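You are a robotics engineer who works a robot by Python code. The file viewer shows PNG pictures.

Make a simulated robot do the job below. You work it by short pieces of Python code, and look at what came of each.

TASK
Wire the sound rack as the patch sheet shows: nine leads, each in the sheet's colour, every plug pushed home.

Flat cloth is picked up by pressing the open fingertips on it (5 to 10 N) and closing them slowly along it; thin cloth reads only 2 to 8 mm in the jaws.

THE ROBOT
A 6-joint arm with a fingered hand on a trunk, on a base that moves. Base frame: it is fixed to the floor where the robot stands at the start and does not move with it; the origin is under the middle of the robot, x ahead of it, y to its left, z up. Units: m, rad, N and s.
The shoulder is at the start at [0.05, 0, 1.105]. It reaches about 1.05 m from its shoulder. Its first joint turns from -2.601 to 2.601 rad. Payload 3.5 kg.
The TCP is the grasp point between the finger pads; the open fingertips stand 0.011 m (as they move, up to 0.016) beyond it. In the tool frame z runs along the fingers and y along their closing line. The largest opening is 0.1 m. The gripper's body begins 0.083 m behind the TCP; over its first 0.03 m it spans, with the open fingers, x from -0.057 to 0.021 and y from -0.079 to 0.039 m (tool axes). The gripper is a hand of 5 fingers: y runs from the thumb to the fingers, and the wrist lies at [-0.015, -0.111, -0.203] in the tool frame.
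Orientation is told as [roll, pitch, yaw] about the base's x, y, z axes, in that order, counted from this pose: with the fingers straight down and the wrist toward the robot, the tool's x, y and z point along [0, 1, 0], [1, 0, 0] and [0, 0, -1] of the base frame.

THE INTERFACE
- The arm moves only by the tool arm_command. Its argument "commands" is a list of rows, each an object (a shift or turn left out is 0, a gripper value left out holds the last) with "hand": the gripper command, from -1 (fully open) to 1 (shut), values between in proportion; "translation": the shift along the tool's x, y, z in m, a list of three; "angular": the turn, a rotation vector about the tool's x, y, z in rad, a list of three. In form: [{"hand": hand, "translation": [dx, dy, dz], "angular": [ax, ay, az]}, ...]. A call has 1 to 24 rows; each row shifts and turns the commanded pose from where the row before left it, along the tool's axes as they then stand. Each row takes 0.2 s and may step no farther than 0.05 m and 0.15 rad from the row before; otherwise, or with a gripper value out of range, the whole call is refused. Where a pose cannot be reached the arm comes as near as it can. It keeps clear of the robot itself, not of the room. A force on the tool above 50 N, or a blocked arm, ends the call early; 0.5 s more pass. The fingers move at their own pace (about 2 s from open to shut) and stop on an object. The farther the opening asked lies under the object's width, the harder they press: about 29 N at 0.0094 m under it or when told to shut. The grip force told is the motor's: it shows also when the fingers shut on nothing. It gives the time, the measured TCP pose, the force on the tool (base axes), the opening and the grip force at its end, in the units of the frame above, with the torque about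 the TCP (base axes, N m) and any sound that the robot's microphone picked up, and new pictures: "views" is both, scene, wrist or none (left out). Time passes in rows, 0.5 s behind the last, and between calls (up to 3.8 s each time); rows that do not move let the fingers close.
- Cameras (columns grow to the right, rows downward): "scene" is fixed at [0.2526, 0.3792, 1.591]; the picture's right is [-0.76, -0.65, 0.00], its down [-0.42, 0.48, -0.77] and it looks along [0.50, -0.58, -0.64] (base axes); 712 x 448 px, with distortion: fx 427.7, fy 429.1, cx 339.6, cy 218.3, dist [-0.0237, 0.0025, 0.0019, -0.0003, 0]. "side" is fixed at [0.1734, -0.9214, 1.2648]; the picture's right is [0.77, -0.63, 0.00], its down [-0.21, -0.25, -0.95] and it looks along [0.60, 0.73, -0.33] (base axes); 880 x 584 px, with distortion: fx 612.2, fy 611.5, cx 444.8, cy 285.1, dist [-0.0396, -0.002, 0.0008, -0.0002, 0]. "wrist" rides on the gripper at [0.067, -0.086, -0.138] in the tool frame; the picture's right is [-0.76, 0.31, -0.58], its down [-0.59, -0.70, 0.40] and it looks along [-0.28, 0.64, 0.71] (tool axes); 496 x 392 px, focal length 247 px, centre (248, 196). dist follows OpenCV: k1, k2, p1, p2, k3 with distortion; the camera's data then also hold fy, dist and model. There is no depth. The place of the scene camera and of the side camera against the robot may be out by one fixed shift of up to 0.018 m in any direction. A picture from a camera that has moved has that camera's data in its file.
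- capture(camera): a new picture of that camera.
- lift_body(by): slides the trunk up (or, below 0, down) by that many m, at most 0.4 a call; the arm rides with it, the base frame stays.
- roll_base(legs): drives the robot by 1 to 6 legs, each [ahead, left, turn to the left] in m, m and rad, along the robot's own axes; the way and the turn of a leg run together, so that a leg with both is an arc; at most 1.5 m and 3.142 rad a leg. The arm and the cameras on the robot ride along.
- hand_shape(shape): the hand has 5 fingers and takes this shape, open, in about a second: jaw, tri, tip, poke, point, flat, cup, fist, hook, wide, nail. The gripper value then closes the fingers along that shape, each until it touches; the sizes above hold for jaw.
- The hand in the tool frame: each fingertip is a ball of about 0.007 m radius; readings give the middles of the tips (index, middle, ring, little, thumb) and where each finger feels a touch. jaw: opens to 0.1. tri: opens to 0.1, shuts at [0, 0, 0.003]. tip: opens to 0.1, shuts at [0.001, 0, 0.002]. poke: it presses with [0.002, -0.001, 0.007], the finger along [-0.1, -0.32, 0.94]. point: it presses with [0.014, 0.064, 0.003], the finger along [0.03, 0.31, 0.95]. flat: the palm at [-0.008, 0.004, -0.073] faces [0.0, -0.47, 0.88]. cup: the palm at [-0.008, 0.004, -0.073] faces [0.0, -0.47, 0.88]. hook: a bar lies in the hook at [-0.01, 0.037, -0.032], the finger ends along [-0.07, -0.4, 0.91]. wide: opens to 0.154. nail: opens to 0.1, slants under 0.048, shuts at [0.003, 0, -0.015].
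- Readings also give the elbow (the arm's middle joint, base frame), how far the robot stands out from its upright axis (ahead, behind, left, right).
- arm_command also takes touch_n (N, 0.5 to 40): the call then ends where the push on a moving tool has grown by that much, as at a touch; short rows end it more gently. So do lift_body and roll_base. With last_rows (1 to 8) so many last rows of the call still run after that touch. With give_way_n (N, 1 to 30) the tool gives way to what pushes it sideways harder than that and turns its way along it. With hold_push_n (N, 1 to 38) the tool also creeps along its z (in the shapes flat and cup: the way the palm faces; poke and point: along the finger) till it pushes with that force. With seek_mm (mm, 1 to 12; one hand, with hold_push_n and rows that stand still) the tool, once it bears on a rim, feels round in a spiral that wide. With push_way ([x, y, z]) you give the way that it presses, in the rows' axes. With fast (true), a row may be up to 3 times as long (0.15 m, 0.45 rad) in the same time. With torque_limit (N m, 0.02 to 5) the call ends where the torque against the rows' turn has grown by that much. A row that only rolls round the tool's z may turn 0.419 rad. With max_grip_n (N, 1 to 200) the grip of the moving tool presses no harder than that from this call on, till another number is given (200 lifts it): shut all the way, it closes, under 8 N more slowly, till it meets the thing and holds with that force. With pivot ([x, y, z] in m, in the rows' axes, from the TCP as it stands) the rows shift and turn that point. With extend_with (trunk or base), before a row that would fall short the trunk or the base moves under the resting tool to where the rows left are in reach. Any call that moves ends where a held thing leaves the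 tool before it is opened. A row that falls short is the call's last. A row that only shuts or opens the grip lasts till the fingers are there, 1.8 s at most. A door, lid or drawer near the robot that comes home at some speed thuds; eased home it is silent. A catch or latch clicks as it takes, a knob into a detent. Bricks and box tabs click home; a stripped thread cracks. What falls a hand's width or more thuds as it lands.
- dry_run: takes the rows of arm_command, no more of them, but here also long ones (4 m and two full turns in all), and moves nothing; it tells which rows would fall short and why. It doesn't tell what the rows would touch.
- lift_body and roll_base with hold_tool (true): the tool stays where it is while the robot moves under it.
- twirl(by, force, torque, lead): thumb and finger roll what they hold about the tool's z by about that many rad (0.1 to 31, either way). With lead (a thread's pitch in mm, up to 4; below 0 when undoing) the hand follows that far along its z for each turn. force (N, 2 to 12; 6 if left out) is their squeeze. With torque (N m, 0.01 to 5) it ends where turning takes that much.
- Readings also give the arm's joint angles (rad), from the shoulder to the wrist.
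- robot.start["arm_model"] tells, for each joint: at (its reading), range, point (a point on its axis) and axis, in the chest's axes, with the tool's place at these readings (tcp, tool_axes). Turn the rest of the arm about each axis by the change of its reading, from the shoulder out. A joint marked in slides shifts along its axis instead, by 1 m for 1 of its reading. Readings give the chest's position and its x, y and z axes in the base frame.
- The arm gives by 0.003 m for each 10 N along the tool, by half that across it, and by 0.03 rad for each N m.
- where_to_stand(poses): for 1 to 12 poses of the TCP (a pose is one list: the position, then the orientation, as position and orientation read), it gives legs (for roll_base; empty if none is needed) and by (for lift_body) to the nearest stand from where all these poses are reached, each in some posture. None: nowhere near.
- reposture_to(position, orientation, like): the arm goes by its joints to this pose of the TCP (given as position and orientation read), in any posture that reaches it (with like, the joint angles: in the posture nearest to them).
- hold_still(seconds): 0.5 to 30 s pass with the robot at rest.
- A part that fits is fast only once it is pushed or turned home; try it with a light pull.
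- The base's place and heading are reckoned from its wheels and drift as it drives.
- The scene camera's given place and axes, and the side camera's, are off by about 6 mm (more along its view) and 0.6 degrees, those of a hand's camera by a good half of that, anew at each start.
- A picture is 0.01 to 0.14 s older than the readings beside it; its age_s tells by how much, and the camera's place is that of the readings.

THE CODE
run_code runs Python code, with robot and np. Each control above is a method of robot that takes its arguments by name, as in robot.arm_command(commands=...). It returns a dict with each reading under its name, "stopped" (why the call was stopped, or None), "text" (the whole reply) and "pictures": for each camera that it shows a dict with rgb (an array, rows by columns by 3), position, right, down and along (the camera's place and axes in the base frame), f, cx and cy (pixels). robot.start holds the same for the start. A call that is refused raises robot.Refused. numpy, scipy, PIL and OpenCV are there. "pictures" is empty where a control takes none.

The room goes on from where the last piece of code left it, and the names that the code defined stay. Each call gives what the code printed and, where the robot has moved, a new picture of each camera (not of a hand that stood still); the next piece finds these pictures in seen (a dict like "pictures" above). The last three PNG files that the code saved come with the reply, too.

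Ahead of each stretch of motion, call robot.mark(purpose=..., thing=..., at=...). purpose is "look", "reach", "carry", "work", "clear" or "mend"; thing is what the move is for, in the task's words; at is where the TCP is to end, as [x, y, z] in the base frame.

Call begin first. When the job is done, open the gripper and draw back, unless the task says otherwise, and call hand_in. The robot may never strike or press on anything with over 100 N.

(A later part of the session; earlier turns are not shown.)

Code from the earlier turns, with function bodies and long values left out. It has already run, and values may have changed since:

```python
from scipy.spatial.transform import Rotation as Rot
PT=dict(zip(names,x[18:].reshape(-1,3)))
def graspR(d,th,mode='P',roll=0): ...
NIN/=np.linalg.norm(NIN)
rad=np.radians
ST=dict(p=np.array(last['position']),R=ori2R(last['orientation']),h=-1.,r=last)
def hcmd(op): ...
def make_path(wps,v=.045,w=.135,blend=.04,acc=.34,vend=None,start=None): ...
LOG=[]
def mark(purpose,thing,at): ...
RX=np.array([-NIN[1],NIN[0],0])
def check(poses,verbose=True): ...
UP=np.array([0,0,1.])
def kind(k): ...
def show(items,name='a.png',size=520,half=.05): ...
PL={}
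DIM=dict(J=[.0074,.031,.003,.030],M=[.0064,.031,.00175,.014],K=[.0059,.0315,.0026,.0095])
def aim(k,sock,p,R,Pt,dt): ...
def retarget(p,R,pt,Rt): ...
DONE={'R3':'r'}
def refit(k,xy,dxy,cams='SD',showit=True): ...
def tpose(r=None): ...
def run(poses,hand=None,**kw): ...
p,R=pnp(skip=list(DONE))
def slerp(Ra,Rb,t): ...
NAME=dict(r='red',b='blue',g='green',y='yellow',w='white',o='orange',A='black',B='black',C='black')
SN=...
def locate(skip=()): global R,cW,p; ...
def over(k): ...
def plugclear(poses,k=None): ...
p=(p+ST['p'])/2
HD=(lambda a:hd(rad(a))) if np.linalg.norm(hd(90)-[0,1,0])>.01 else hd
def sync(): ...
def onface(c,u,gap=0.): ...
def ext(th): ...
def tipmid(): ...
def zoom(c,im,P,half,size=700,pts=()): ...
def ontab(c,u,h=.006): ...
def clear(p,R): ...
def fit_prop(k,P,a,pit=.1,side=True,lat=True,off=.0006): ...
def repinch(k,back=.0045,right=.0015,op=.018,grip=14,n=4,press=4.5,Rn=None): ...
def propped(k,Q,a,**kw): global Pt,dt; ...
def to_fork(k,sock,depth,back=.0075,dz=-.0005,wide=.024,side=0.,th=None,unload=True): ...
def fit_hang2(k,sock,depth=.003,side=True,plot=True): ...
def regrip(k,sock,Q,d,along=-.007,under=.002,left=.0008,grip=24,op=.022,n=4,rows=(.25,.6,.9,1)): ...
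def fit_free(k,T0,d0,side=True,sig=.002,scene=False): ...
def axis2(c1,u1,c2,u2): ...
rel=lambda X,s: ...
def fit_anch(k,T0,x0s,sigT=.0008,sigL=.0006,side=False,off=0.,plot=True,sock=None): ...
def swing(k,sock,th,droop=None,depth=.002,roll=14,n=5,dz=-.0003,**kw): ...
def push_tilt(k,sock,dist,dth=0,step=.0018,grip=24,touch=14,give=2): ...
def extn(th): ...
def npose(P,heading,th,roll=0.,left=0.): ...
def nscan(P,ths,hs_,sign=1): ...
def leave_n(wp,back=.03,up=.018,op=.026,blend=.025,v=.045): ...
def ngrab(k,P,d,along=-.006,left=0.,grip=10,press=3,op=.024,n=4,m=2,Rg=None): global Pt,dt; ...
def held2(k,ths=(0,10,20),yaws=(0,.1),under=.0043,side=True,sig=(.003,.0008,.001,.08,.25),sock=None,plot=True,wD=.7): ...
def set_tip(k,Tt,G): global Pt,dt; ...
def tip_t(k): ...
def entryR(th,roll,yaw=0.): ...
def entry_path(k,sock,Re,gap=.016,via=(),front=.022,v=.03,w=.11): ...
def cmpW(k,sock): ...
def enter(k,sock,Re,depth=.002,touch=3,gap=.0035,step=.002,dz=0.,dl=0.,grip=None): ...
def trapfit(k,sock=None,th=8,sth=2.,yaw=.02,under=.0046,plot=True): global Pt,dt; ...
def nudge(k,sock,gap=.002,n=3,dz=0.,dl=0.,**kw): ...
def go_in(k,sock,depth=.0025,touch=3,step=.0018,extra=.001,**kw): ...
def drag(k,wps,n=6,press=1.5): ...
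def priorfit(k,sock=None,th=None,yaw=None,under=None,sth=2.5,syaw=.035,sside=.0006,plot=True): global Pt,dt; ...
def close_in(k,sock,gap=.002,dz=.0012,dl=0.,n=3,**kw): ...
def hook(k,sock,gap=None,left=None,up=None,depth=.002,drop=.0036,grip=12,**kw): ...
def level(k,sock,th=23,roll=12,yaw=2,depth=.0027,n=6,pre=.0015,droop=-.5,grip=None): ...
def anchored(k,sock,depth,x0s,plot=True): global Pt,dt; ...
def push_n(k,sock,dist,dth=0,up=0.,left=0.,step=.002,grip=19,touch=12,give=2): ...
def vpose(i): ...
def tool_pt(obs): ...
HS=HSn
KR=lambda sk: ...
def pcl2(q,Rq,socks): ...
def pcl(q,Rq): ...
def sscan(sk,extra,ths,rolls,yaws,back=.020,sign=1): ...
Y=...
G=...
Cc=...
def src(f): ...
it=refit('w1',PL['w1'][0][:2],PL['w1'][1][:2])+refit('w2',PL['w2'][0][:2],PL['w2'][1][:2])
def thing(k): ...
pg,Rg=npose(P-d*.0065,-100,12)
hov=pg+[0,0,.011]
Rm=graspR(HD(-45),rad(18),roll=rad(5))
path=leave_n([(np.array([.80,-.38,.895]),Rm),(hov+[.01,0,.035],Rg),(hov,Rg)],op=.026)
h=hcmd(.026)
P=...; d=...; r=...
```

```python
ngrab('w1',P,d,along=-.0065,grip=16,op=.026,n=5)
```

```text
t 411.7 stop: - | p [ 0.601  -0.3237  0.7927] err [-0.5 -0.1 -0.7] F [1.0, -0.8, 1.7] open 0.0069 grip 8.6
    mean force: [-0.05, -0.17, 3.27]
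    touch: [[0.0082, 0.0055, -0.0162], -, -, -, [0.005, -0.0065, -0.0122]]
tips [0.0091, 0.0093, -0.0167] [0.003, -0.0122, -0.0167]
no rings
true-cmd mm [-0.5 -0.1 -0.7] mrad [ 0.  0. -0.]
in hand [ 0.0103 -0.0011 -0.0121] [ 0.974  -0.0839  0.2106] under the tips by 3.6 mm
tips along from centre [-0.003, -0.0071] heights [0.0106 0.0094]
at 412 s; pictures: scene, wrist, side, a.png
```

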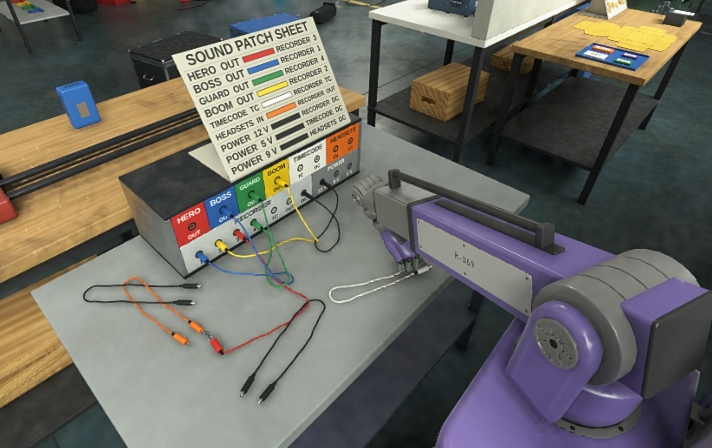

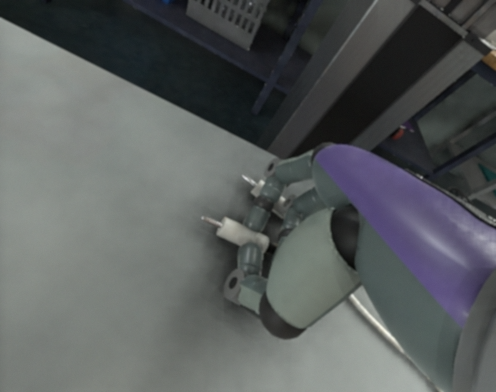

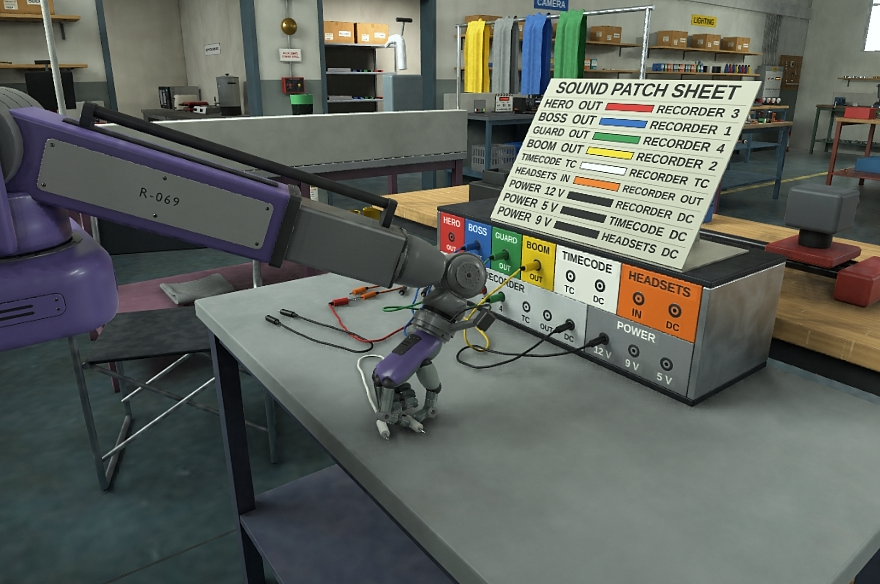

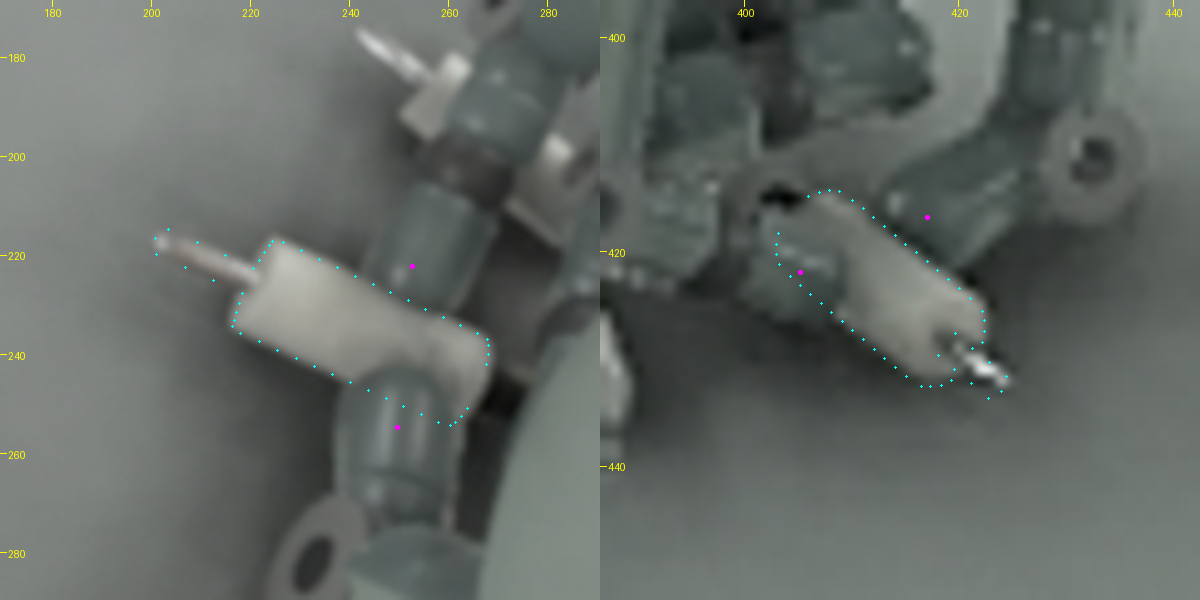

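```python
print(LOG[-1].keys())
for r in LOG[-42:]:
    t=r['fingertips'];print('%.1f'%r['time'] if 'time' in r else '',np.round(r['position'],3),[r.get(k) for k in r if 'open' in k or 'grip' in k],r['contact_force'],t[0],t[4])
```

```text
dict_keys(['stopped', 'text', 'time', 'position', 'orientation', 'contact_force', 'mean force', 'wrist_torque', 'opening', 'finger_force', 'shape', 'fingertips', 'touch', 'joint angles', 'elbow', "joints allow a turn about the tool's z of", 'trunk travel left (down, up)', 'robot x, y, heading', 'stands out', 'chest position', 'chest axes', 'pictures'])
322.8 [ 0.934 -0.3    0.861] [0.0001] [-0.4, 0.7, 0.4] [0.0018, 0.0083, 0.0027] [0.0019, -0.0043, 0.0019]
325.9 [ 0.908 -0.352  0.819] [0.0269] [-0.2, 0.3, 0.1] [0.0003, 0.0183, 0.0024] [0.0001, -0.0187, 0.0033]
329.6 [ 0.91  -0.352  0.813] [0.0061] [-0.3, -0.5, 5.5] [0.0005, 0.0139, 0.003] [0.0012, -0.0073, 0.0026]
331.9 [ 0.908 -0.352  0.811] [0.0126] [0.0, 1.6, 4.7] [0.0006, 0.0151, 0.0032] [0.0011, -0.005, 0.0029]
334.2 [ 0.848 -0.328  0.816] [0.0126] [0.3, 0.7, 0.4] [0.0006, 0.0151, 0.0032] [0.0005, -0.006, 0.0014]
336.1 [ 0.849 -0.328  0.814] [0.0124] [-0.1, 0.2, 3.0] [0.0007, 0.0134, 0.0025] [0.0029, -0.0061, 0.0031]
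339.5 [ 0.843 -0.329  0.812] [0.016] [1.0, 0.0, 4.9] [0.0021, 0.0142, 0.0032] [0.0, -0.0036, 0.0011]
342.0 [ 0.921 -0.295  0.853] [0.0169] [0.0, 0.1, 0.8] [0.0007, 0.0177, 0.0024] [0.0, -0.0036, 0.0011]
344.1 [ 0.934 -0.294  0.855] [0.0157] [-0.8, -0.3, 0.9] [0.0011, 0.0157, 0.0027] [0.0003, -0.0026, -0.0004]
346.0 [ 0.942 -0.296  0.855] [0.0148] [-5.9, -1.9, 5.3] [0.0036, 0.012, 0.0029] [-0.0019, 0.0016, -0.0008]
347.7 [ 0.918 -0.299  0.855] [0.0236] [-0.1, -0.2, -0.9] [-0.0003, 0.0196, 0.0046] [-0.0004, -0.0203, 0.0028]
351.4 [ 0.933 -0.301  0.85 ] [0.0058] [-0.5, -0.4, 0.2] [0.0011, 0.0153, 0.003] [0.0012, -0.0058, 0.0039]
352.3 [ 0.933 -0.301  0.85 ] [0.0962] [0.0, -0.3, -0.1] [-0.0006, 0.0519, 0.001] [0.0003, -0.0551, 0.0044]
355.7 [ 0.943 -0.304  0.824] [0.0259] [-0.6, -0.2, -0.5] [0.0021, 0.0198, -0.0142] [0.002, -0.021, -0.0156]
358.0 [ 0.943 -0.302  0.824] [0.0032] [-1.7, -1.0, 0.6] [0.0051, 0.009, -0.0151] [0.0037, -0.0112, -0.0146]
359.5 [ 0.938 -0.298  0.832] [0.0029] [-3.6, -1.2, -0.4] [0.0044, 0.0077, -0.0148] [0.0037, -0.0112, -0.0146]
360.9 [ 0.939 -0.301  0.842] [0.0033] [-0.1, 0.8, 0.7] [0.0038, 0.0089, -0.0147] [0.0037, -0.0112, -0.0146]
362.6 [ 0.945 -0.301  0.841] [0.002] [-10.0, 1.4, -0.3] [0.0044, 0.0073, -0.0156] [0.0008, -0.011, -0.0145]
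363.8 [ 0.951 -0.302  0.843] [0.002] [-13.4, 0.3, 0.3] [0.004, 0.0086, -0.0149] [-0.0007, -0.0112, -0.0149]
367.6 [ 0.839 -0.39   0.801] [0.026] [0.1, -0.4, -0.2] [0.0019, 0.0202, -0.0128] [0.0019, -0.0211, -0.0152]
369.8 [ 0.838 -0.391  0.793] [0.0085] [0.5, 0.5, -0.7] [0.0039, 0.0101, -0.0159] [0.003, -0.0137, -0.0161]
371.0 [ 0.839 -0.39   0.793] [0.006] [1.0, -0.3, 2.2] [0.0043, 0.0098, -0.016] [0.0033, -0.0111, -0.0155]
373.2 [ 0.852 -0.385  0.833] [0.006] [0.1, 0.0, 0.1] [0.0045, 0.0109, -0.014] [0.0033, -0.0111, -0.0155]
374.0 [ 0.852 -0.384  0.833] [0.0045] [0.8, 0.0, 0.0] [0.0047, 0.0099, -0.0155] [0.003, -0.0112, -0.0146]
376.8 [ 0.917 -0.375  0.833] [0.0026] [0.4, -0.8, 0.1] [0.0041, 0.0092, -0.0152] [0.0049, -0.0102, -0.0157]
378.9 [ 0.934 -0.371  0.83 ] [0.0028] [-1.5, -0.2, -0.1] [0.0041, 0.0092, -0.0152] [0.0036, -0.0096, -0.0147]
380.3 [ 0.933 -0.375  0.835] [0.0029] [0.2, 0.6, 0.0] [0.0041, 0.0092, -0.0152] [0.0036, -0.0096, -0.0147]
381.6 [ 0.934 -0.374  0.837] [0.0029] [-0.8, 0.3, 0.0] [0.0065, 0.0098, -0.0139] [0.002, -0.0095, -0.0166]
386.0 [ 0.914 -0.381  0.805] [0.0285] [0.0, 0.2, -0.2] [0.0021, 0.0223, -0.0126] [0.0024, -0.0216, -0.015]
388.6 [ 0.914 -0.379  0.794] [0.0061] [0.3, 1.1, 3.7] [0.0047, 0.0097, -0.0149] [0.0039, -0.0118, -0.0159]
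390.5 [ 0.835 -0.389  0.795] [0.0052] [-0.1, -0.7, 0.6] [0.0047, 0.0097, -0.0149] [0.0026, -0.0109, -0.0151]
393.1 [ 0.83  -0.386  0.792] [0.0064] [-0.2, 0.3, 3.0] [0.0039, 0.0099, -0.0168] [0.0037, -0.0109, -0.0165]
394.9 [ 0.849 -0.382  0.833] [0.0063] [0.1, -0.1, 0.1] [0.005, 0.0102, -0.0146] [0.0034, -0.011, -0.015]
397.3 [ 0.92  -0.373  0.832] [0.0063] [-0.5, 0.0, -1.3] [0.005, 0.0102, -0.0146] [0.0038, -0.0114, -0.0167]
398.4 [ 0.93  -0.374  0.834] [0.0063] [0.0, -0.1, 0.0] [0.005, 0.0102, -0.0146] [0.0038, -0.0114, -0.0167]
399.5 [ 0.932 -0.375  0.829] [0.0063] [-0.3, 0.6, 1.1] [0.005, 0.0102, -0.0146] [0.0038, -0.0114, -0.0167]
401.2 [ 0.935 -0.375  0.839] [0.0045] [-3.5, 0.5, -1.3] [0.005, 0.009, -0.0147] [0.003, -0.0103, -0.0157]
402.8 [ 0.942 -0.376  0.842] [0.0035] [-9.8, -1.0, -0.4] [0.0037, 0.0086, -0.0165] [0.0007, -0.0101, -0.0153]
404.0 [ 0.946 -0.376  0.842] [0.0035] [-18.0, 0.3, 1.0] [0.0037, 0.0086, -0.0165] [-0.0005, -0.011, -0.0152]
405.1 [ 0.946 -0.374  0.842] [0.0121] [-0.9, 0.6, -0.6] [0.0038, 0.0121, -0.0151] [0.0004, -0.015, -0.0141]
409.3 [ 0.602 -0.323  0.803] [0.0269] [-0.5, 0.5, 0.5] [0.0028, 0.0206, -0.014] [0.0014, -0.0209, -0.015]
411.7 [ 0.602 -0.323  0.793] [0.0069] [1.0, -0.8, 1.7] [0.0091, 0.0093, -0.0167] [0.003, -0.0122, -0.0167]
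at 412 s; pictures: none, as the robot has not moved
```

```python
p0=ST['p'].copy();R0_=ST['R'].copy()
path=[(p0+[.0,0,z],Rot.from_rotvec([0,0,a]).as_matrix()@R0_) for z,a in((.002,0),(.005,.02),(.009,.06),(.014,.12))]
check(path);mark('carry',thing('w1')+' to '+SN['RTC'],PT['RTC']-NIN*.04)
r=run(path,1.,max_grip_n=15);print(r['fingertips'][0],r['fingertips'][4])
robot.capture(camera='wrist');locate();Pt,dt=held2('w1',ths=(6,12),yaws=(-.08,.08))
```

```text
4 rows; margin 0.048 (joint 4, row 0) max step [0.01 0.   0.   0.01 0.03 0.01 0.05] end [ 0.4   1.23  0.    0.11  2.76  1.79 -0.25] | table 0.005 (0, 12) rack 0.197 (0, 26)
t 413.3 stop: - | p [ 0.6015 -0.3238  0.8066] err [ 0.5 -0.1 -0.1] F [0.1, -0.1, -0.2] open 0.0051 grip 7.4
    touch: [[0.0047, 0.0059, -0.0146], -, -, -, [0.0028, -0.0053, -0.0141]]
[0.0046, 0.0103, -0.0145] [0.0034, -0.0113, -0.0151]
no rings
true-cmd mm [ 0.5 -0.1 -0.1] mrad [ 3.  2. -2.]
-3.898 along -5.6 side 1.0 under 4.3 yaw 0.083 theta_rel 12.6
-3.898 along -5.6 side 1.0 under 4.3 yaw 0.083 theta_rel 12.6
-3.898 along -5.6 side 1.0 under 4.3 yaw 0.083 theta_rel 12.6
at 413 s; pictures: scene, wrist, side, a.png
```

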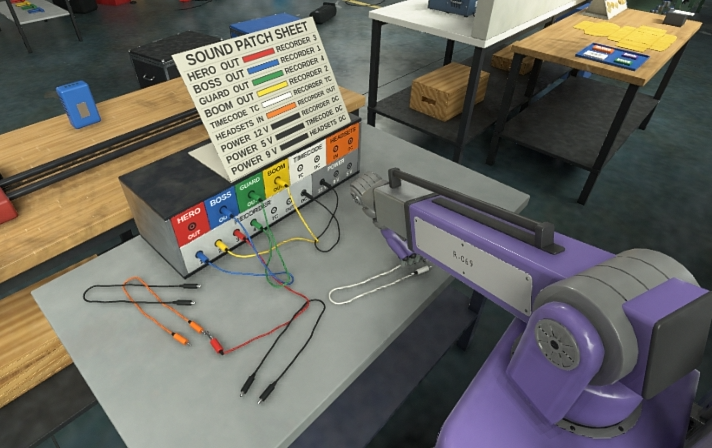

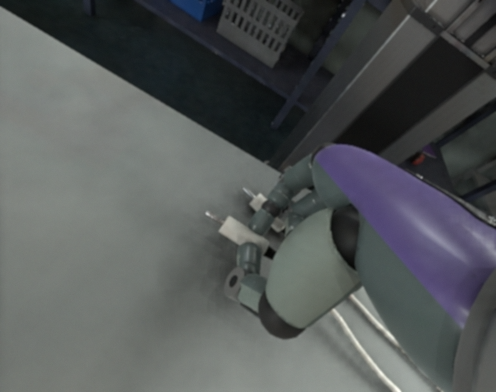

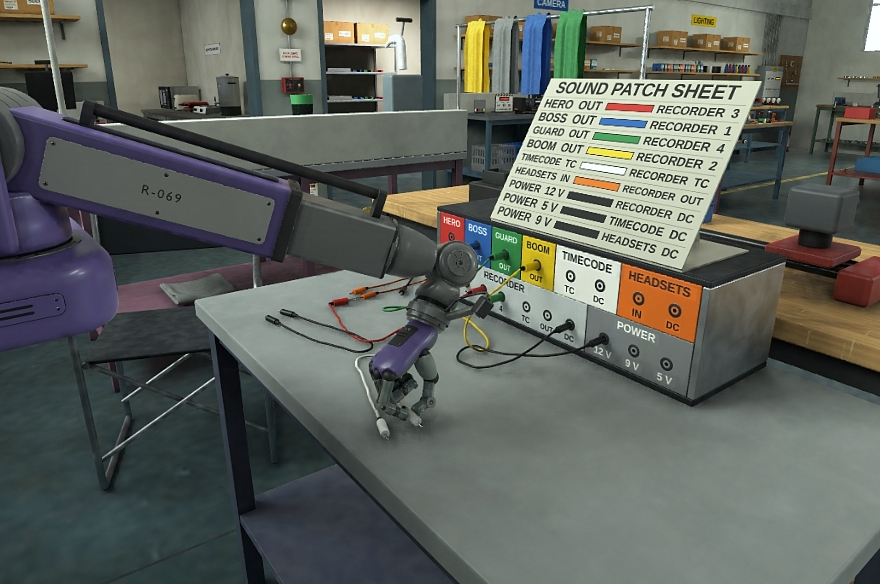

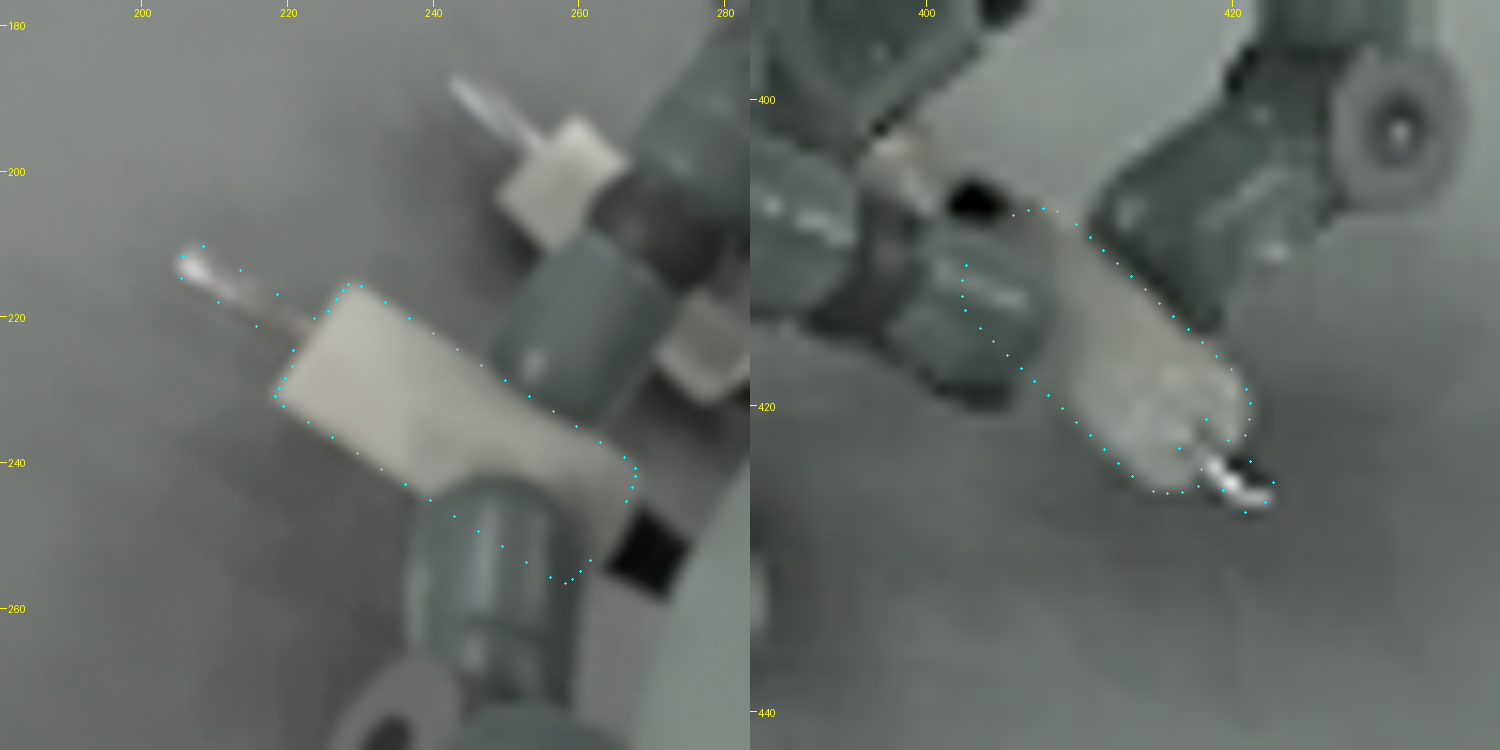

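```python
def cordgap(path,cords,k=None):
    for q,Rq in path:
        C=HS[:,:3]@Rq.T+q;rr=HS[:,3]
        if k:
            dm=DIM[kind(k)];E=q+(Pt+np.array([-.012,0,.012,dm[1]/2+dm[3]])[:,None]*dt)@Rq.T;C=np.vstack([C,E]);rr=np.r_[rr,.007,.007,.007,.002]
        o=str(q.round(3))
        for nme,L in cords.items():
            Dd=np.linalg.norm(C[:,None]-L[None,:,:3],axis=2)-rr[:,None]-.002;i,j=np.unravel_index(Dd.argmin(),Dd.shape)
            o+='  %s %4.0f s%2d t%s'%(nme,Dd.min()*1e3,i,((Rq.T@(L[j,:3]-C[i]))*1e3).round(0))
        print(o)
Re=entryR(22,-8,4)
pe=PT['RTC']-NIN*.012-Re@tip_t('w1');print(pe)
via=[(np.array([.64,-.27,.835]),graspR(HD(-50),rad(15))),(np.array([.72,-.165,.855]),entryR(18,-4,0)),(np.array([.83,-.155,.86]),Re)]
path=entry_path('w1','RTC',Re,gap=.012,via=via)
cordgap(path,dict(Y=Y,G=G,C=Cc),'w1')
```

```text
[ 0.9237 -0.1946  0.835 ]
26 rows; margin 0.009 (joint 3, row 15) max step [0.04 0.01 0.   0.03 0.04 0.06 0.06] end [ 0.02  1.26  0.    0.18  2.22  1.04 -1.1 ] | table 0.018 (0, 12) rack 0.029 (25, 16)
gap to seated plugs 0.020, pin to rack 0.012
[ 0.602 -0.322  0.808]  Y  144 s26 t[-106. -110.  120.]  G  205 s26 t[-209. -116.   88.]  C  145 s21 t[ -60. -115.  125.]
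[ 0.605 -0.319  0.809]  Y  142 s26 t[ -92. -113.  124.]  G  199 s26 t[-197. -121.   93.]  C  145 s13 t[ -62. -141.   42.]
[ 0.608 -0.314  0.812]  Y  140 s26 t[ -72. -117.  131.]  G  192 s26 t[-178. -130.  101.]  C  141 s13 t[ -45. -141.   48.]
[ 0.613 -0.307  0.816]  Y  140 s26 t[ -46. -120.  141.]  G  184 s26 t[-154. -137.  111.]  C  137 s13 t[ -23. -138.   57.]
[ 0.619 -0.299  0.82 ]  Y  143 s26 t[ -17. -119.  151.]  G  176 s26 t[-142. -125.  123.]  C  134 s12 t[  -3. -142.   36.]
[ 0.624 -0.292  0.824]  Y  148 s26 t[  11. -114.  162.]  G  170 s26 t[-118. -129.  134.]  C  129 s12 t[  15. -134.   45.]
[ 0.63  -0.284  0.828]  Y  150 s13 t[  18. -157.   45.]  G  166 s26 t[ -98. -128.  144.]  C  125 s12 t[  35. -122.   54.]
[ 0.635 -0.277  0.832]  Y  147 s13 t[  41. -145.   55.]  G  163 s26 t[ -88. -121.  152.]  C  122 s12 t[  52. -108.   63.]
[ 0.642 -0.267  0.835]  Y  141 s12 t[  58. -137.   39.]  G  160 s26 t[ -65. -119.  161.]  C  120 s12 t[ 68. -89.  71.]
[ 0.652 -0.255  0.838]  Y  132 s12 t[  76. -114.   47.]  G  156 s26 t[ -40. -111.  169.]  C  115 s12 t[ 70. -75.  77.]
[ 0.662 -0.241  0.84 ]  Y  123 s12 t[ 90. -90.  49.]  G  147 s21 t[ -17. -142.  113.]  C  107 s30 t[ 52. -74.  64.]
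[ 0.672 -0.228  0.843]  Y  117 s12 t[100. -62.  54.]  G  140 s21 t[   3. -129.  119.]  C   96 s30 t[ 56. -47.  69.]
[ 0.682 -0.215  0.846]  Y  102 s30 t[ 67. -69.  45.]  G  129 s13 t[   6. -138.   38.]  C   89 s30 t[ 49. -32.  72.]
[ 0.692 -0.201  0.848]  Y   88 s30 t[ 68. -43.  44.]  G  116 s13 t[  19. -121.   43.]  C   82 s30 t[ 40. -18.  74.]
[ 0.703 -0.188  0.851]  Y   76 s30 t[ 66. -19.  40.]  G  103 s13 t[  28. -103.   48.]  C   77 s30 t[34. -8. 74.]
[ 0.713 -0.174  0.853]  Y   68 s30 t[58.  7. 42.]  G   90 s12 t[ 31. -95.  22.]  C   76 s30 t[24. 15. 75.]
[ 0.73  -0.165  0.855]  Y   57 s30 t[39. 24. 40.]  G   75 s12 t[ 29. -80.  23.]  C   73 s30 t[15. 25. 72.]
[ 0.758 -0.162  0.857]  Y   42 s30 t[22. 29. 28.]  G   60 s12 t[ 25. -66.  19.]  C   67 s29 t[ 9. 29. 69.]
[ 0.786 -0.159  0.858]  Y   31 s30 t[ 4. 31. 15.]  G   46 s12 t[ 21. -53.  15.]  C   63 s29 t[-17.  31.  63.]
[ 0.815 -0.157  0.859]  Y   22 s 2 t[ 7. 12. 28.]  G   32 s12 t[ 18. -40.   8.]  C   62 s 0 t[-18.  31.  63.]
[ 0.842 -0.162  0.855]  Y    3 s 2 t[3. 8. 9.]  G   26 s12 t[ 18. -34.  -4.]  C   58 s27 t[-32.  37.  46.]
[ 0.866 -0.175  0.847]  Y   -2 s 7 t[ 2. -1.  9.]  G   21 s13 t[ 15. -30.   8.]  C   47 s 7 t[-23.   4.  53.]
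[ 0.888 -0.186  0.84 ]  Y   -6 s 8 t[ 1. -3.  0.]  G   22 s14 t[ 16. -37.  10.]  C   40 s 8 t[-23.   2.  44.]
[ 0.905 -0.193  0.835]  Y   -4 s 5 t[ 2. -8.  4.]  G   22 s14 t[ 15. -38.  -3.]  C   39 s 8 t[-35.  -2.  35.]
[ 0.917 -0.194  0.835]  Y   -7 s 5 t[ 2. -6. -3.]  G   20 s14 t[ 16. -33. -12.]  C   45 s 8 t[-46.   0.  30.]
[ 0.924 -0.195  0.835]  Y   -5 s 5 t[-1. -5. -6.]  G   19 s14 t[ 13. -32. -15.]  C   48 s 8 t[-51.  -0.  28.]
at 413 s; pictures: none, as the robot has not moved
```

```python
via=[(np.array([.66,-.27,.835]),graspR(HD(-50),rad(15))),(np.array([.765,-.15,.845]),entryR(18,-4,0)),(np.array([.852,-.137,.842]),Re)]
path=make_path(via+[(pe-NIN*.03,Re),(pe,Re)],v=.03,w=.11,blend=.02,acc=.22);check(path);plugclear(path,'w1')
cordgap(path[12:],dict(Y=Y,G=G),'w1')
```

```text
25 rows; margin 0.113 (joint 4, row 0) max step [0.04 0.01 0.   0.02 0.04 0.06 0.06] end [ 0.02  1.26  0.    0.18  2.22  1.04 -1.1 ] | table 0.018 (0, 12) rack 0.029 (24, 16)
gap to seated plugs 0.020, pin to rack 0.012
[ 0.715 -0.207  0.84 ]  Y   68 s30 t[ 44. -50.  28.]  G  106 s13 t[  -4. -116.   28.]
[ 0.729 -0.191  0.842]  Y   50 s30 t[ 43. -25.  22.]  G   89 s13 t[  8. -97.  32.]
[ 0.742 -0.176  0.843]  Y   37 s30 t[34.  2. 22.]  G   73 s13 t[ 13. -79.  34.]
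[ 0.755 -0.161  0.844]  Y   36 s30 t[22. 26. 22.]  G   58 s13 t[ 14. -60.  36.]
[ 0.774 -0.149  0.845]  Y   40 s30 t[13. 41. 10.]  G   40 s12 t[ 21. -49.   6.]
[ 0.802 -0.144  0.844]  Y   29 s 3 t[27.  8. 29.]  G   25 s12 t[ 16. -34.  -0.]
[ 0.831 -0.14   0.843]  Y   12 s 3 t[ 4. 13. 18.]  G   11 s13 t[  4. -15.  19.]
[ 0.856 -0.145  0.841]  Y   -0 s 3 t[-2. 10.  2.]  G    0 s13 t[  3. -10.   9.]
[ 0.874 -0.166  0.838]  Y   -3 s 4 t[0. 0. 7.]  G   10 s13 t[ 11. -21.  -2.]
[ 0.889 -0.186  0.836]  Y   -6 s 8 t[-2. -3. -2.]  G   21 s14 t[ 17. -36.   6.]
[ 0.905 -0.194  0.835]  Y   -3 s 5 t[ 2. -8.  4.]  G   22 s14 t[ 16. -38.  -4.]
[ 0.917 -0.194  0.835]  Y   -7 s 5 t[ 2. -6. -3.]  G   20 s14 t[ 16. -33. -12.]
[ 0.924 -0.195  0.835]  Y   -5 s 5 t[-1. -5. -6.]  G   19 s14 t[ 13. -32. -15.]
at 413 s; pictures: none, as the robot has not moved
```

```python
pa=make_path(via[:2],v=.03,w=.11,blend=.02,acc=.25);check(pa)
mark('carry',thing('w1')+' to '+SN['RTC'],pe)
r=run(pa,1.,max_grip_n=16);print(r['fingertips'][0],r['fingertips'][4])
robot.capture(camera='wrist');locate();Pt,dt=held2('w1',ths=(6,12),yaws=(.08,.2))
```

```text
18 rows; margin 0.114 (joint 4, row 0) max step [0.04 0.   0.   0.01 0.04 0.05 0.06] end [-0.06  1.23  0.    0.05  2.31  1.15 -1.04] | table 0.018 (0, 12) rack 0.170 (17, 16)
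t 417.3 stop: - | p [ 0.7649 -0.1492  0.8448] err [-0.1  0.8 -0.2] F [-0.1, 0.1, -0.6] open 0.005 grip 7.6
    touch: [[0.0045, 0.006, -0.0143], -, -, -, [0.0022, -0.0055, -0.0142]]
[0.0046, 0.0103, -0.0145] [0.0016, -0.0115, -0.0152]
pnp 3 rings; shift [-0.5 -0.1  0.7 -1.1  0.3  0.1] rms px 0.03 bad []
true-cmd mm [-0.6  0.6  0.5] mrad [ 6. -3.  2.]
-2.615 along -6.2 side -0.3 under 2.6 yaw 0.071 theta_rel 16.6
-2.615 along -6.2 side -0.2 under 2.6 yaw 0.070 theta_rel 16.5
-2.49 along -5.6 side 0.1 under 4.2 yaw 0.126 theta_rel 10.0
at 417 s; pictures: scene, wrist, side, a.png
```

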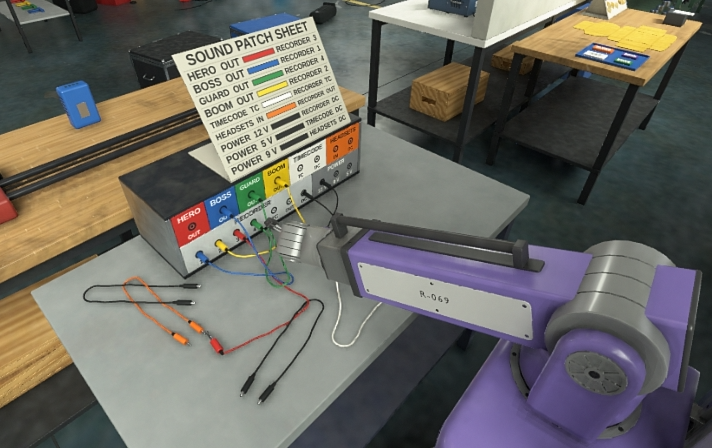

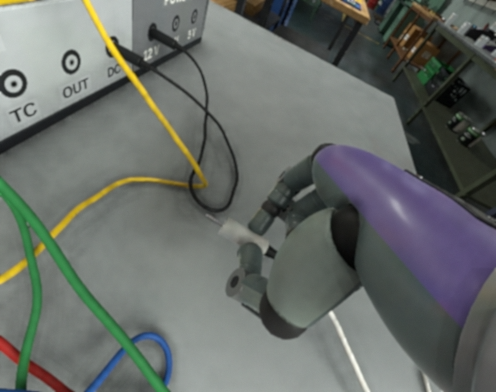

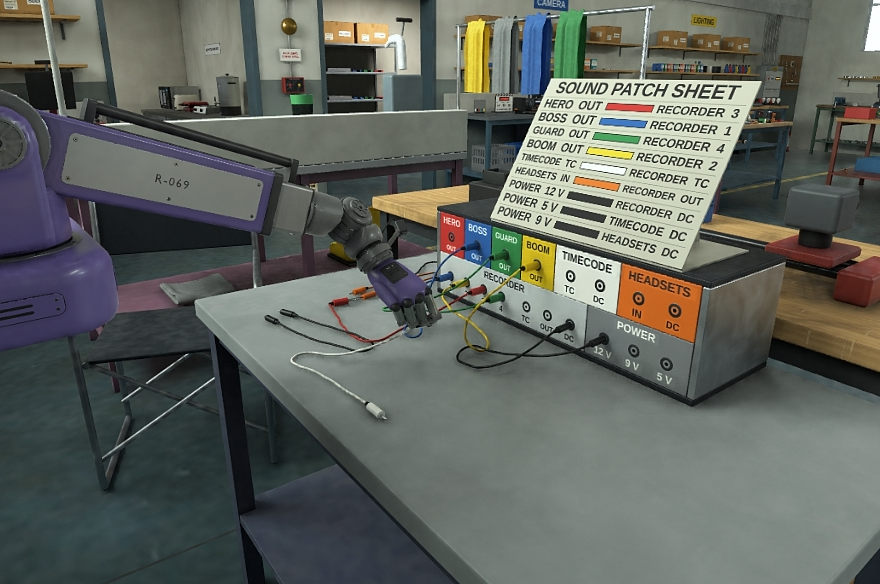

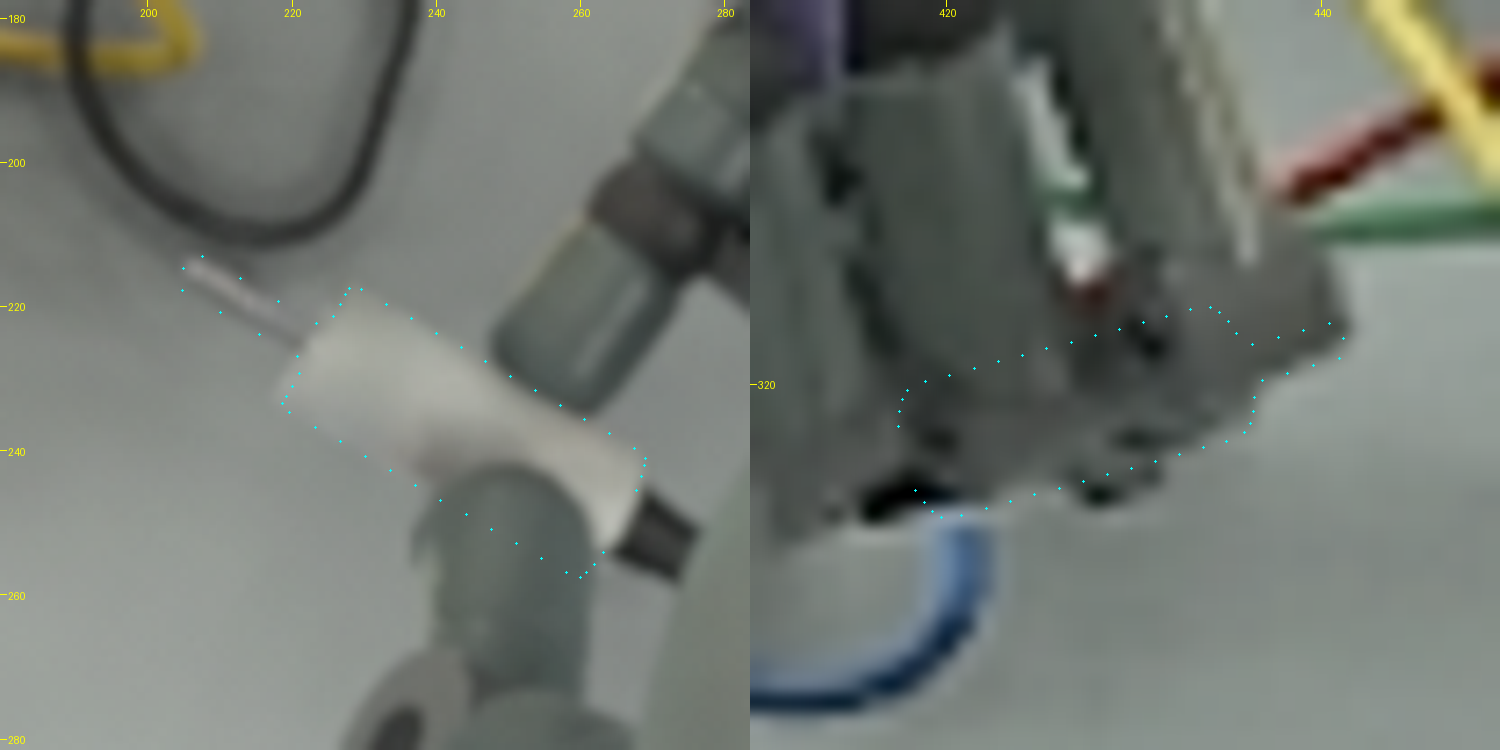

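```python
priorfit('w1',th=12,yaw=.1,under=.0043,plot=False)
Re=entryR(22,-8,5);pe=PT['RTC']-NIN*.012+UP*.001-Re@tip_t('w1')
path=make_path([(np.array([.852,-.137,.842]),Re),(pe-NIN*.03,Re),(pe,Re)],v=.025,w=.11,blend=.02,acc=.25);check(path);plugclear(path,'w1')
mark('carry',thing('w1')+' to '+SN['RTC'],pe)
r=run(path,1.);print(r['fingertips'][0],r['fingertips'][4])
robot.capture(camera='wrist');locate(skip=['RTC']);priorfit('w1','RTC');print('lens',rel(p+R@np.array([.067,-.086,-.138]),'RTC'))
```

```text
-1.638 along -5.9 side 0.1 under 4.0 yaw 0.060 theta_rel 13.0
11 rows; margin 0.247 (joint 3, row 0) max step [0.03 0.01 0.   0.02 0.03 0.02 0.03] end [ 0.02  1.26  0.    0.18  2.22  1.02 -1.12] | table 0.041 (9, 12) rack 0.030 (10, 16)
gap to seated plugs 0.018, pin to rack 0.012
t 419.8 stop: - | p [ 0.9268 -0.1967  0.8356] err [ 2.5  0.3 -0.8] F [0.0, 0.3, 0.5] open 0.0048 grip 7.1
    touch: [[0.0053, 0.006, -0.014], -, -, -, [0.0029, -0.0064, -0.0126]]
[0.0047, 0.0107, -0.0147] [0.0016, -0.0115, -0.0152]
pnp 2 rings; shift [-1.3 -0.1 -0.3 -0.1  0.2  0.3] rms px 0.01 bad []
true-cmd mm [ 1.2  0.3 -1.1] mrad [1. 3. 2.]
-1.825 along -7.6 side 0.2 under 3.9 yaw 0.015 theta_rel 14.8
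tip: gap 9.1 left 1.6 up -1.1 mm; axis left 0.091 up 0.124
lens [ 42.2 103.6 122.9]
at 420 s; pictures: scene, wrist, side, a.png
```

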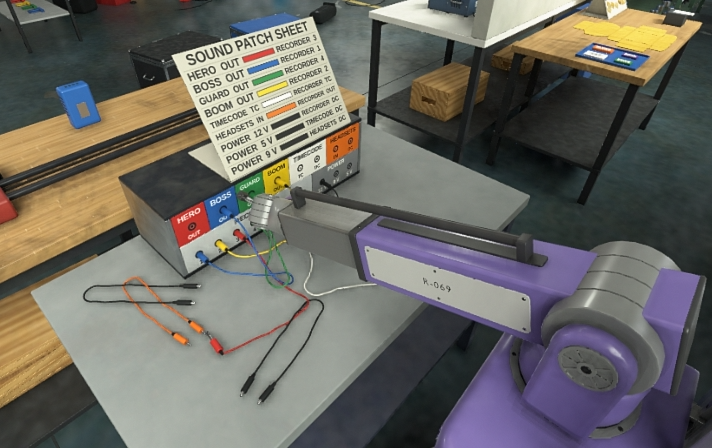

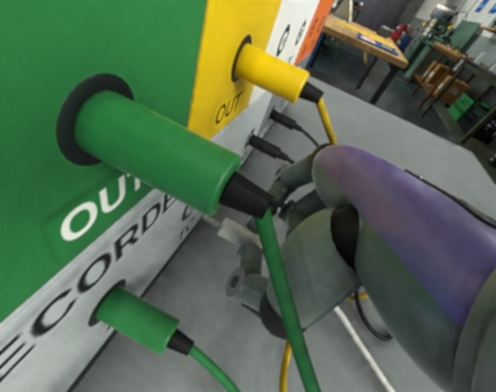

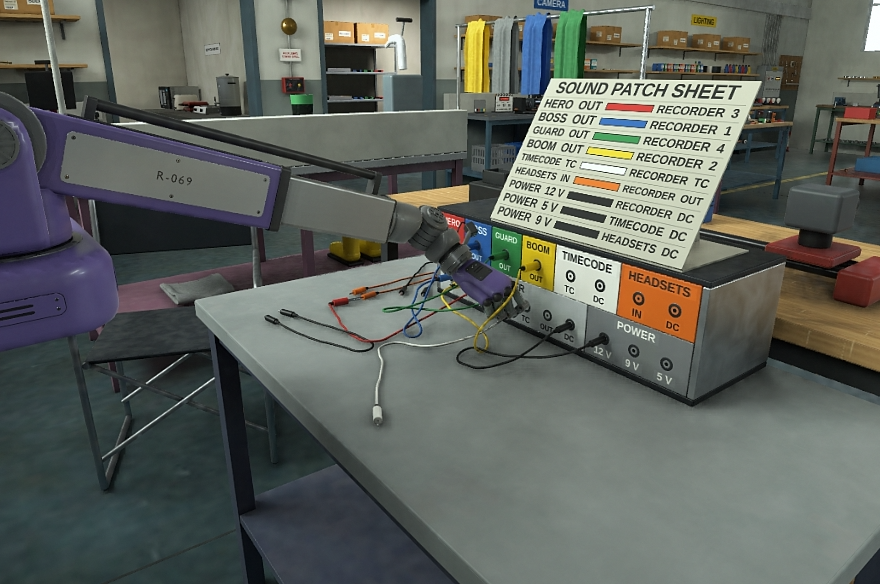

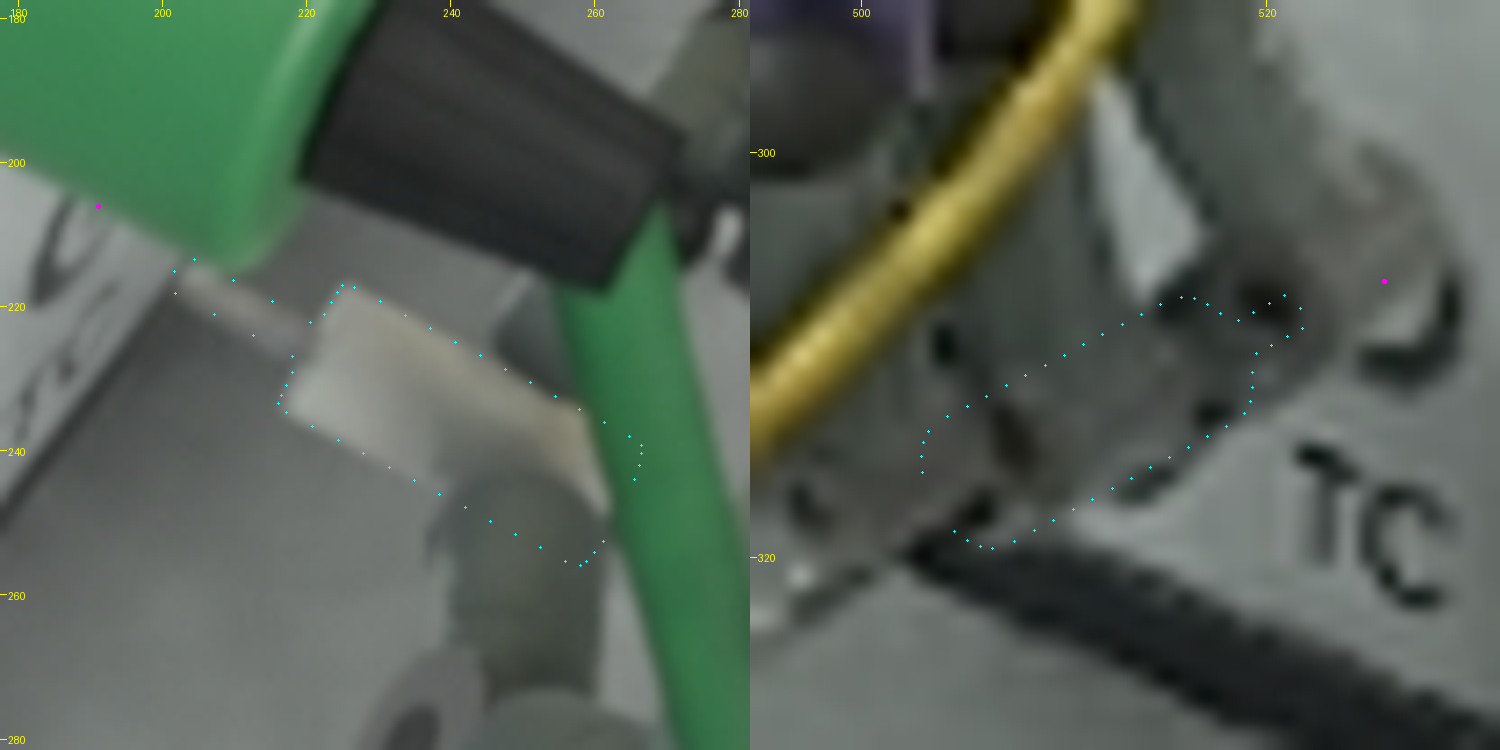

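```python
sscan('RTC',[],[22,25,28],[-15,-12,-9],[1,4],back=.023)
sscan('RTC',[],[20,23],[-15,-12,-9],[1,4],back=.036)
def sight(q,Rq,sock):
    c=q+Rq@np.array([.067,-.086,-.138]);u=PT[sock]-c;L=np.linalg.norm(u);u/=L;best=(9,None)
    for sk in DONE:
        for a in np.linspace(0,.042,15):
            e=PT[sk]-NIN*a-c;t=e@u
            if 0<t<L:
                g=(np.linalg.norm(e-t*u)-(KR(sk) if a<.032 else .004))*L/t
                if g<best[0]: best=(g,sk)
    return round(best[0]*1e3,1),best[1]
for ro in(-8,-10,-12,-14):
    Rq=entryR(22,ro,2);print(ro,sight(PT['RTC']-NIN*.002-Rq@tip_t('w1'),Rq,'RTC'),(Rq@dt)@RX,(Rq@dt)[2])
```

```text
RTC with []
y  1 t 22  |r-15 m 0.58 rack -1 pl  7 BOOM/ 5 |r-12 m 0.59 rack -1 pl  5 BOOM/ 5 |r -9 m 0.61 rack -2 pl  5 BOOM/ 5
y  1 t 25  |r-15 m 0.59 rack  7 pl  9 BOOM/ 5 |r-12 m 0.60 rack  7 pl  8 BOOM/ 5 |r -9 m 0.61 rack  6 pl  7 BOOM/ 5
y  1 t 28  |r-15 m 0.58 rack 15 pl 10 BOOM/ 5 |r-12 m 0.59 rack 15 pl  9 BOOM/ 5 |r -9 m 0.60 rack 14 pl  8 BOOM/ 5
y  4 t 22  |r-15 m 0.59 rack  5 pl  6 BOOM/ 5 |r-12 m 0.60 rack  5 pl  5 BOOM/ 5 |r -9 m 0.61 rack  5 pl  4 BOOM/ 5
y  4 t 25  |r-15 m 0.58 rack 13 pl  8 BOOM/ 5 |r-12 m 0.59 rack 13 pl  7 BOOM/ 5 |r -9 m 0.60 rack 13 pl  7 BOOM/ 5
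y  4 t 28  |r-15 m 0.57 rack 19 pl  9 BOOM/ 5 |r-12 m 0.58 rack 19 pl  8 BOOM/ 5 |r -9 m 0.59 rack 19 pl  8 BOOM/ 5
RTC with []
y  1 t 20  |r-15 m 0.60 rack  6 pl 10 BOOM/ 5 |r-12 m 0.61 rack  6 pl  8 BOOM/ 5 |r -9 m 0.62 rack  6 pl  8 BOOM/ 5
y  1 t 23  |r-15 m 0.59 rack 14 pl 12 BOOM/ 5 |r-12 m 0.60 rack 14 pl 10 BOOM/ 5 |r -9 m 0.61 rack 14 pl 10 BOOM/ 5
y  4 t 20  |r-15 m 0.59 rack 13 pl  9 BOOM/ 5 |r-12 m 0.61 rack 13 pl  8 BOOM/ 5 |r -9 m 0.62 rack 12 pl  7 BOOM/ 5
y  4 t 23  |r-15 m 0.58 rack 21 pl 11 BOOM/ 5 |r-12 m 0.60 rack 21 pl 10 BOOM/ 5 |r -9 m 0.61 rack 20 pl  9 BOOM/ 5
-8 (np.float64(2.8), 'GUARD') 0.0374165309927869 0.12649241730172803
-10 (np.float64(14.0), 'GUARD') 0.041826659324699436 0.12631767069517483
-12 (np.float64(25.1), 'GUARD') 0.046228006272053916 0.12598902546462504
-14 (np.float64(35.7), 'GUARD') 0.05061520947157048 0.12550688201366825
at 420 s; pictures: none, as the robot has not moved
```

```python
def rayup(sock,q=None,Rq=None):
    q=p if q is None else q;Rq=R if Rq is None else Rq
    u=q+Rq@np.array([.067,-.086,-.138])-PT[sock];u-=NIN*(u@NIN);return u/np.linalg.norm(u)
def close_to(k,sock,Rn,gap=.0022,off=.0012,dl=0.,n=4,**kw):
    Tt=tip_t(k);T0=p+R@Tt;u=rayup(sock,PT[sock]-Rn@Tt,Rn);e=PT[sock]-NIN*gap+u*off+RX*dl-T0;al=NIN*(e@NIN);lat=e-al;path=[]
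    for f in ([.3,.62,.87,1] if n==4 else (np.arange(n)+1)/n):
        g=min(1,f*1.5);Ri=slerp(R,Rn,g);path.append(retarget(p,R,T0+al*f+lat*g-Ri@Tt,Ri))
    check(path[-1:]);mark('work',thing(k)+' into '+SN[sock],path[-1][0]);o=p-tpose(ST['r'])[0]
    r=run(path,1.);print('tips',r['fingertips'][0],r['fingertips'][4])
    robot.capture(camera='wrist');locate(skip=[sock]);print('by the joints:',end=' ');aim(k,sock,tpose(r)[0]+o,R,Pt,dt);priorfit(k,sock,**kw)
    print('lens',rel(p+R@np.array([.067,-.086,-.138]),sock))
priorfit('w1','RTC',th=12,yaw=.05,under=.0042,sth=1.5,plot=False)
close_to('w1','RTC',entryR(22,-11,3),gap=.0025,th=12,sth=1.5)
```

```text
-1.818 along -7.5 side 0.2 under 4.0 yaw -0.001 theta_rel 13.2
tip: gap 9.3 left 2.3 up -0.2 mm; axis left 0.110 up 0.149
1 rows; margin 0.595 (joint 1, row 0) max step [0.02 0.01 0.   0.01 0.06 0.05 0.06] end [ 0.01  1.26  0.    0.19  2.16  1.07 -1.07] | table 0.040 (0, 12) rack 0.020 (0, 16)
t 420.8 stop: - | p [ 0.9316 -0.1978  0.8366] err [ 0.7  0.6 -0.9] F [-0.2, 0.9, 0.1] open 0.0048 grip 7.1
    touch: [[0.0056, 0.0048, -0.0145], -, -, -, [0.0028, -0.0057, -0.0133]]
tips [0.0047, 0.0107, -0.0147] [0.0016, -0.0115, -0.0152]
pnp 1 rings; shift [-0.4 -0.   0.  -0.   0.1  0.1] rms px 0.01 bad []
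true-cmd mm [ 0.2  0.6 -0.9] mrad [ 3.  3. -1.]
by the joints: tip: gap 4.3 left 0.9 up 0.7 mm; axis left 0.079 up 0.151
-1.801 along -6.5 side -0.0 under 4.0 yaw -0.010 theta_rel 11.8
tip: gap 4.6 left 1.6 up 1.7 mm; axis left 0.092 up 0.172
lens [ 33.  109.6 118.7]
at 421 s; pictures: scene, wrist, side, a.png
```

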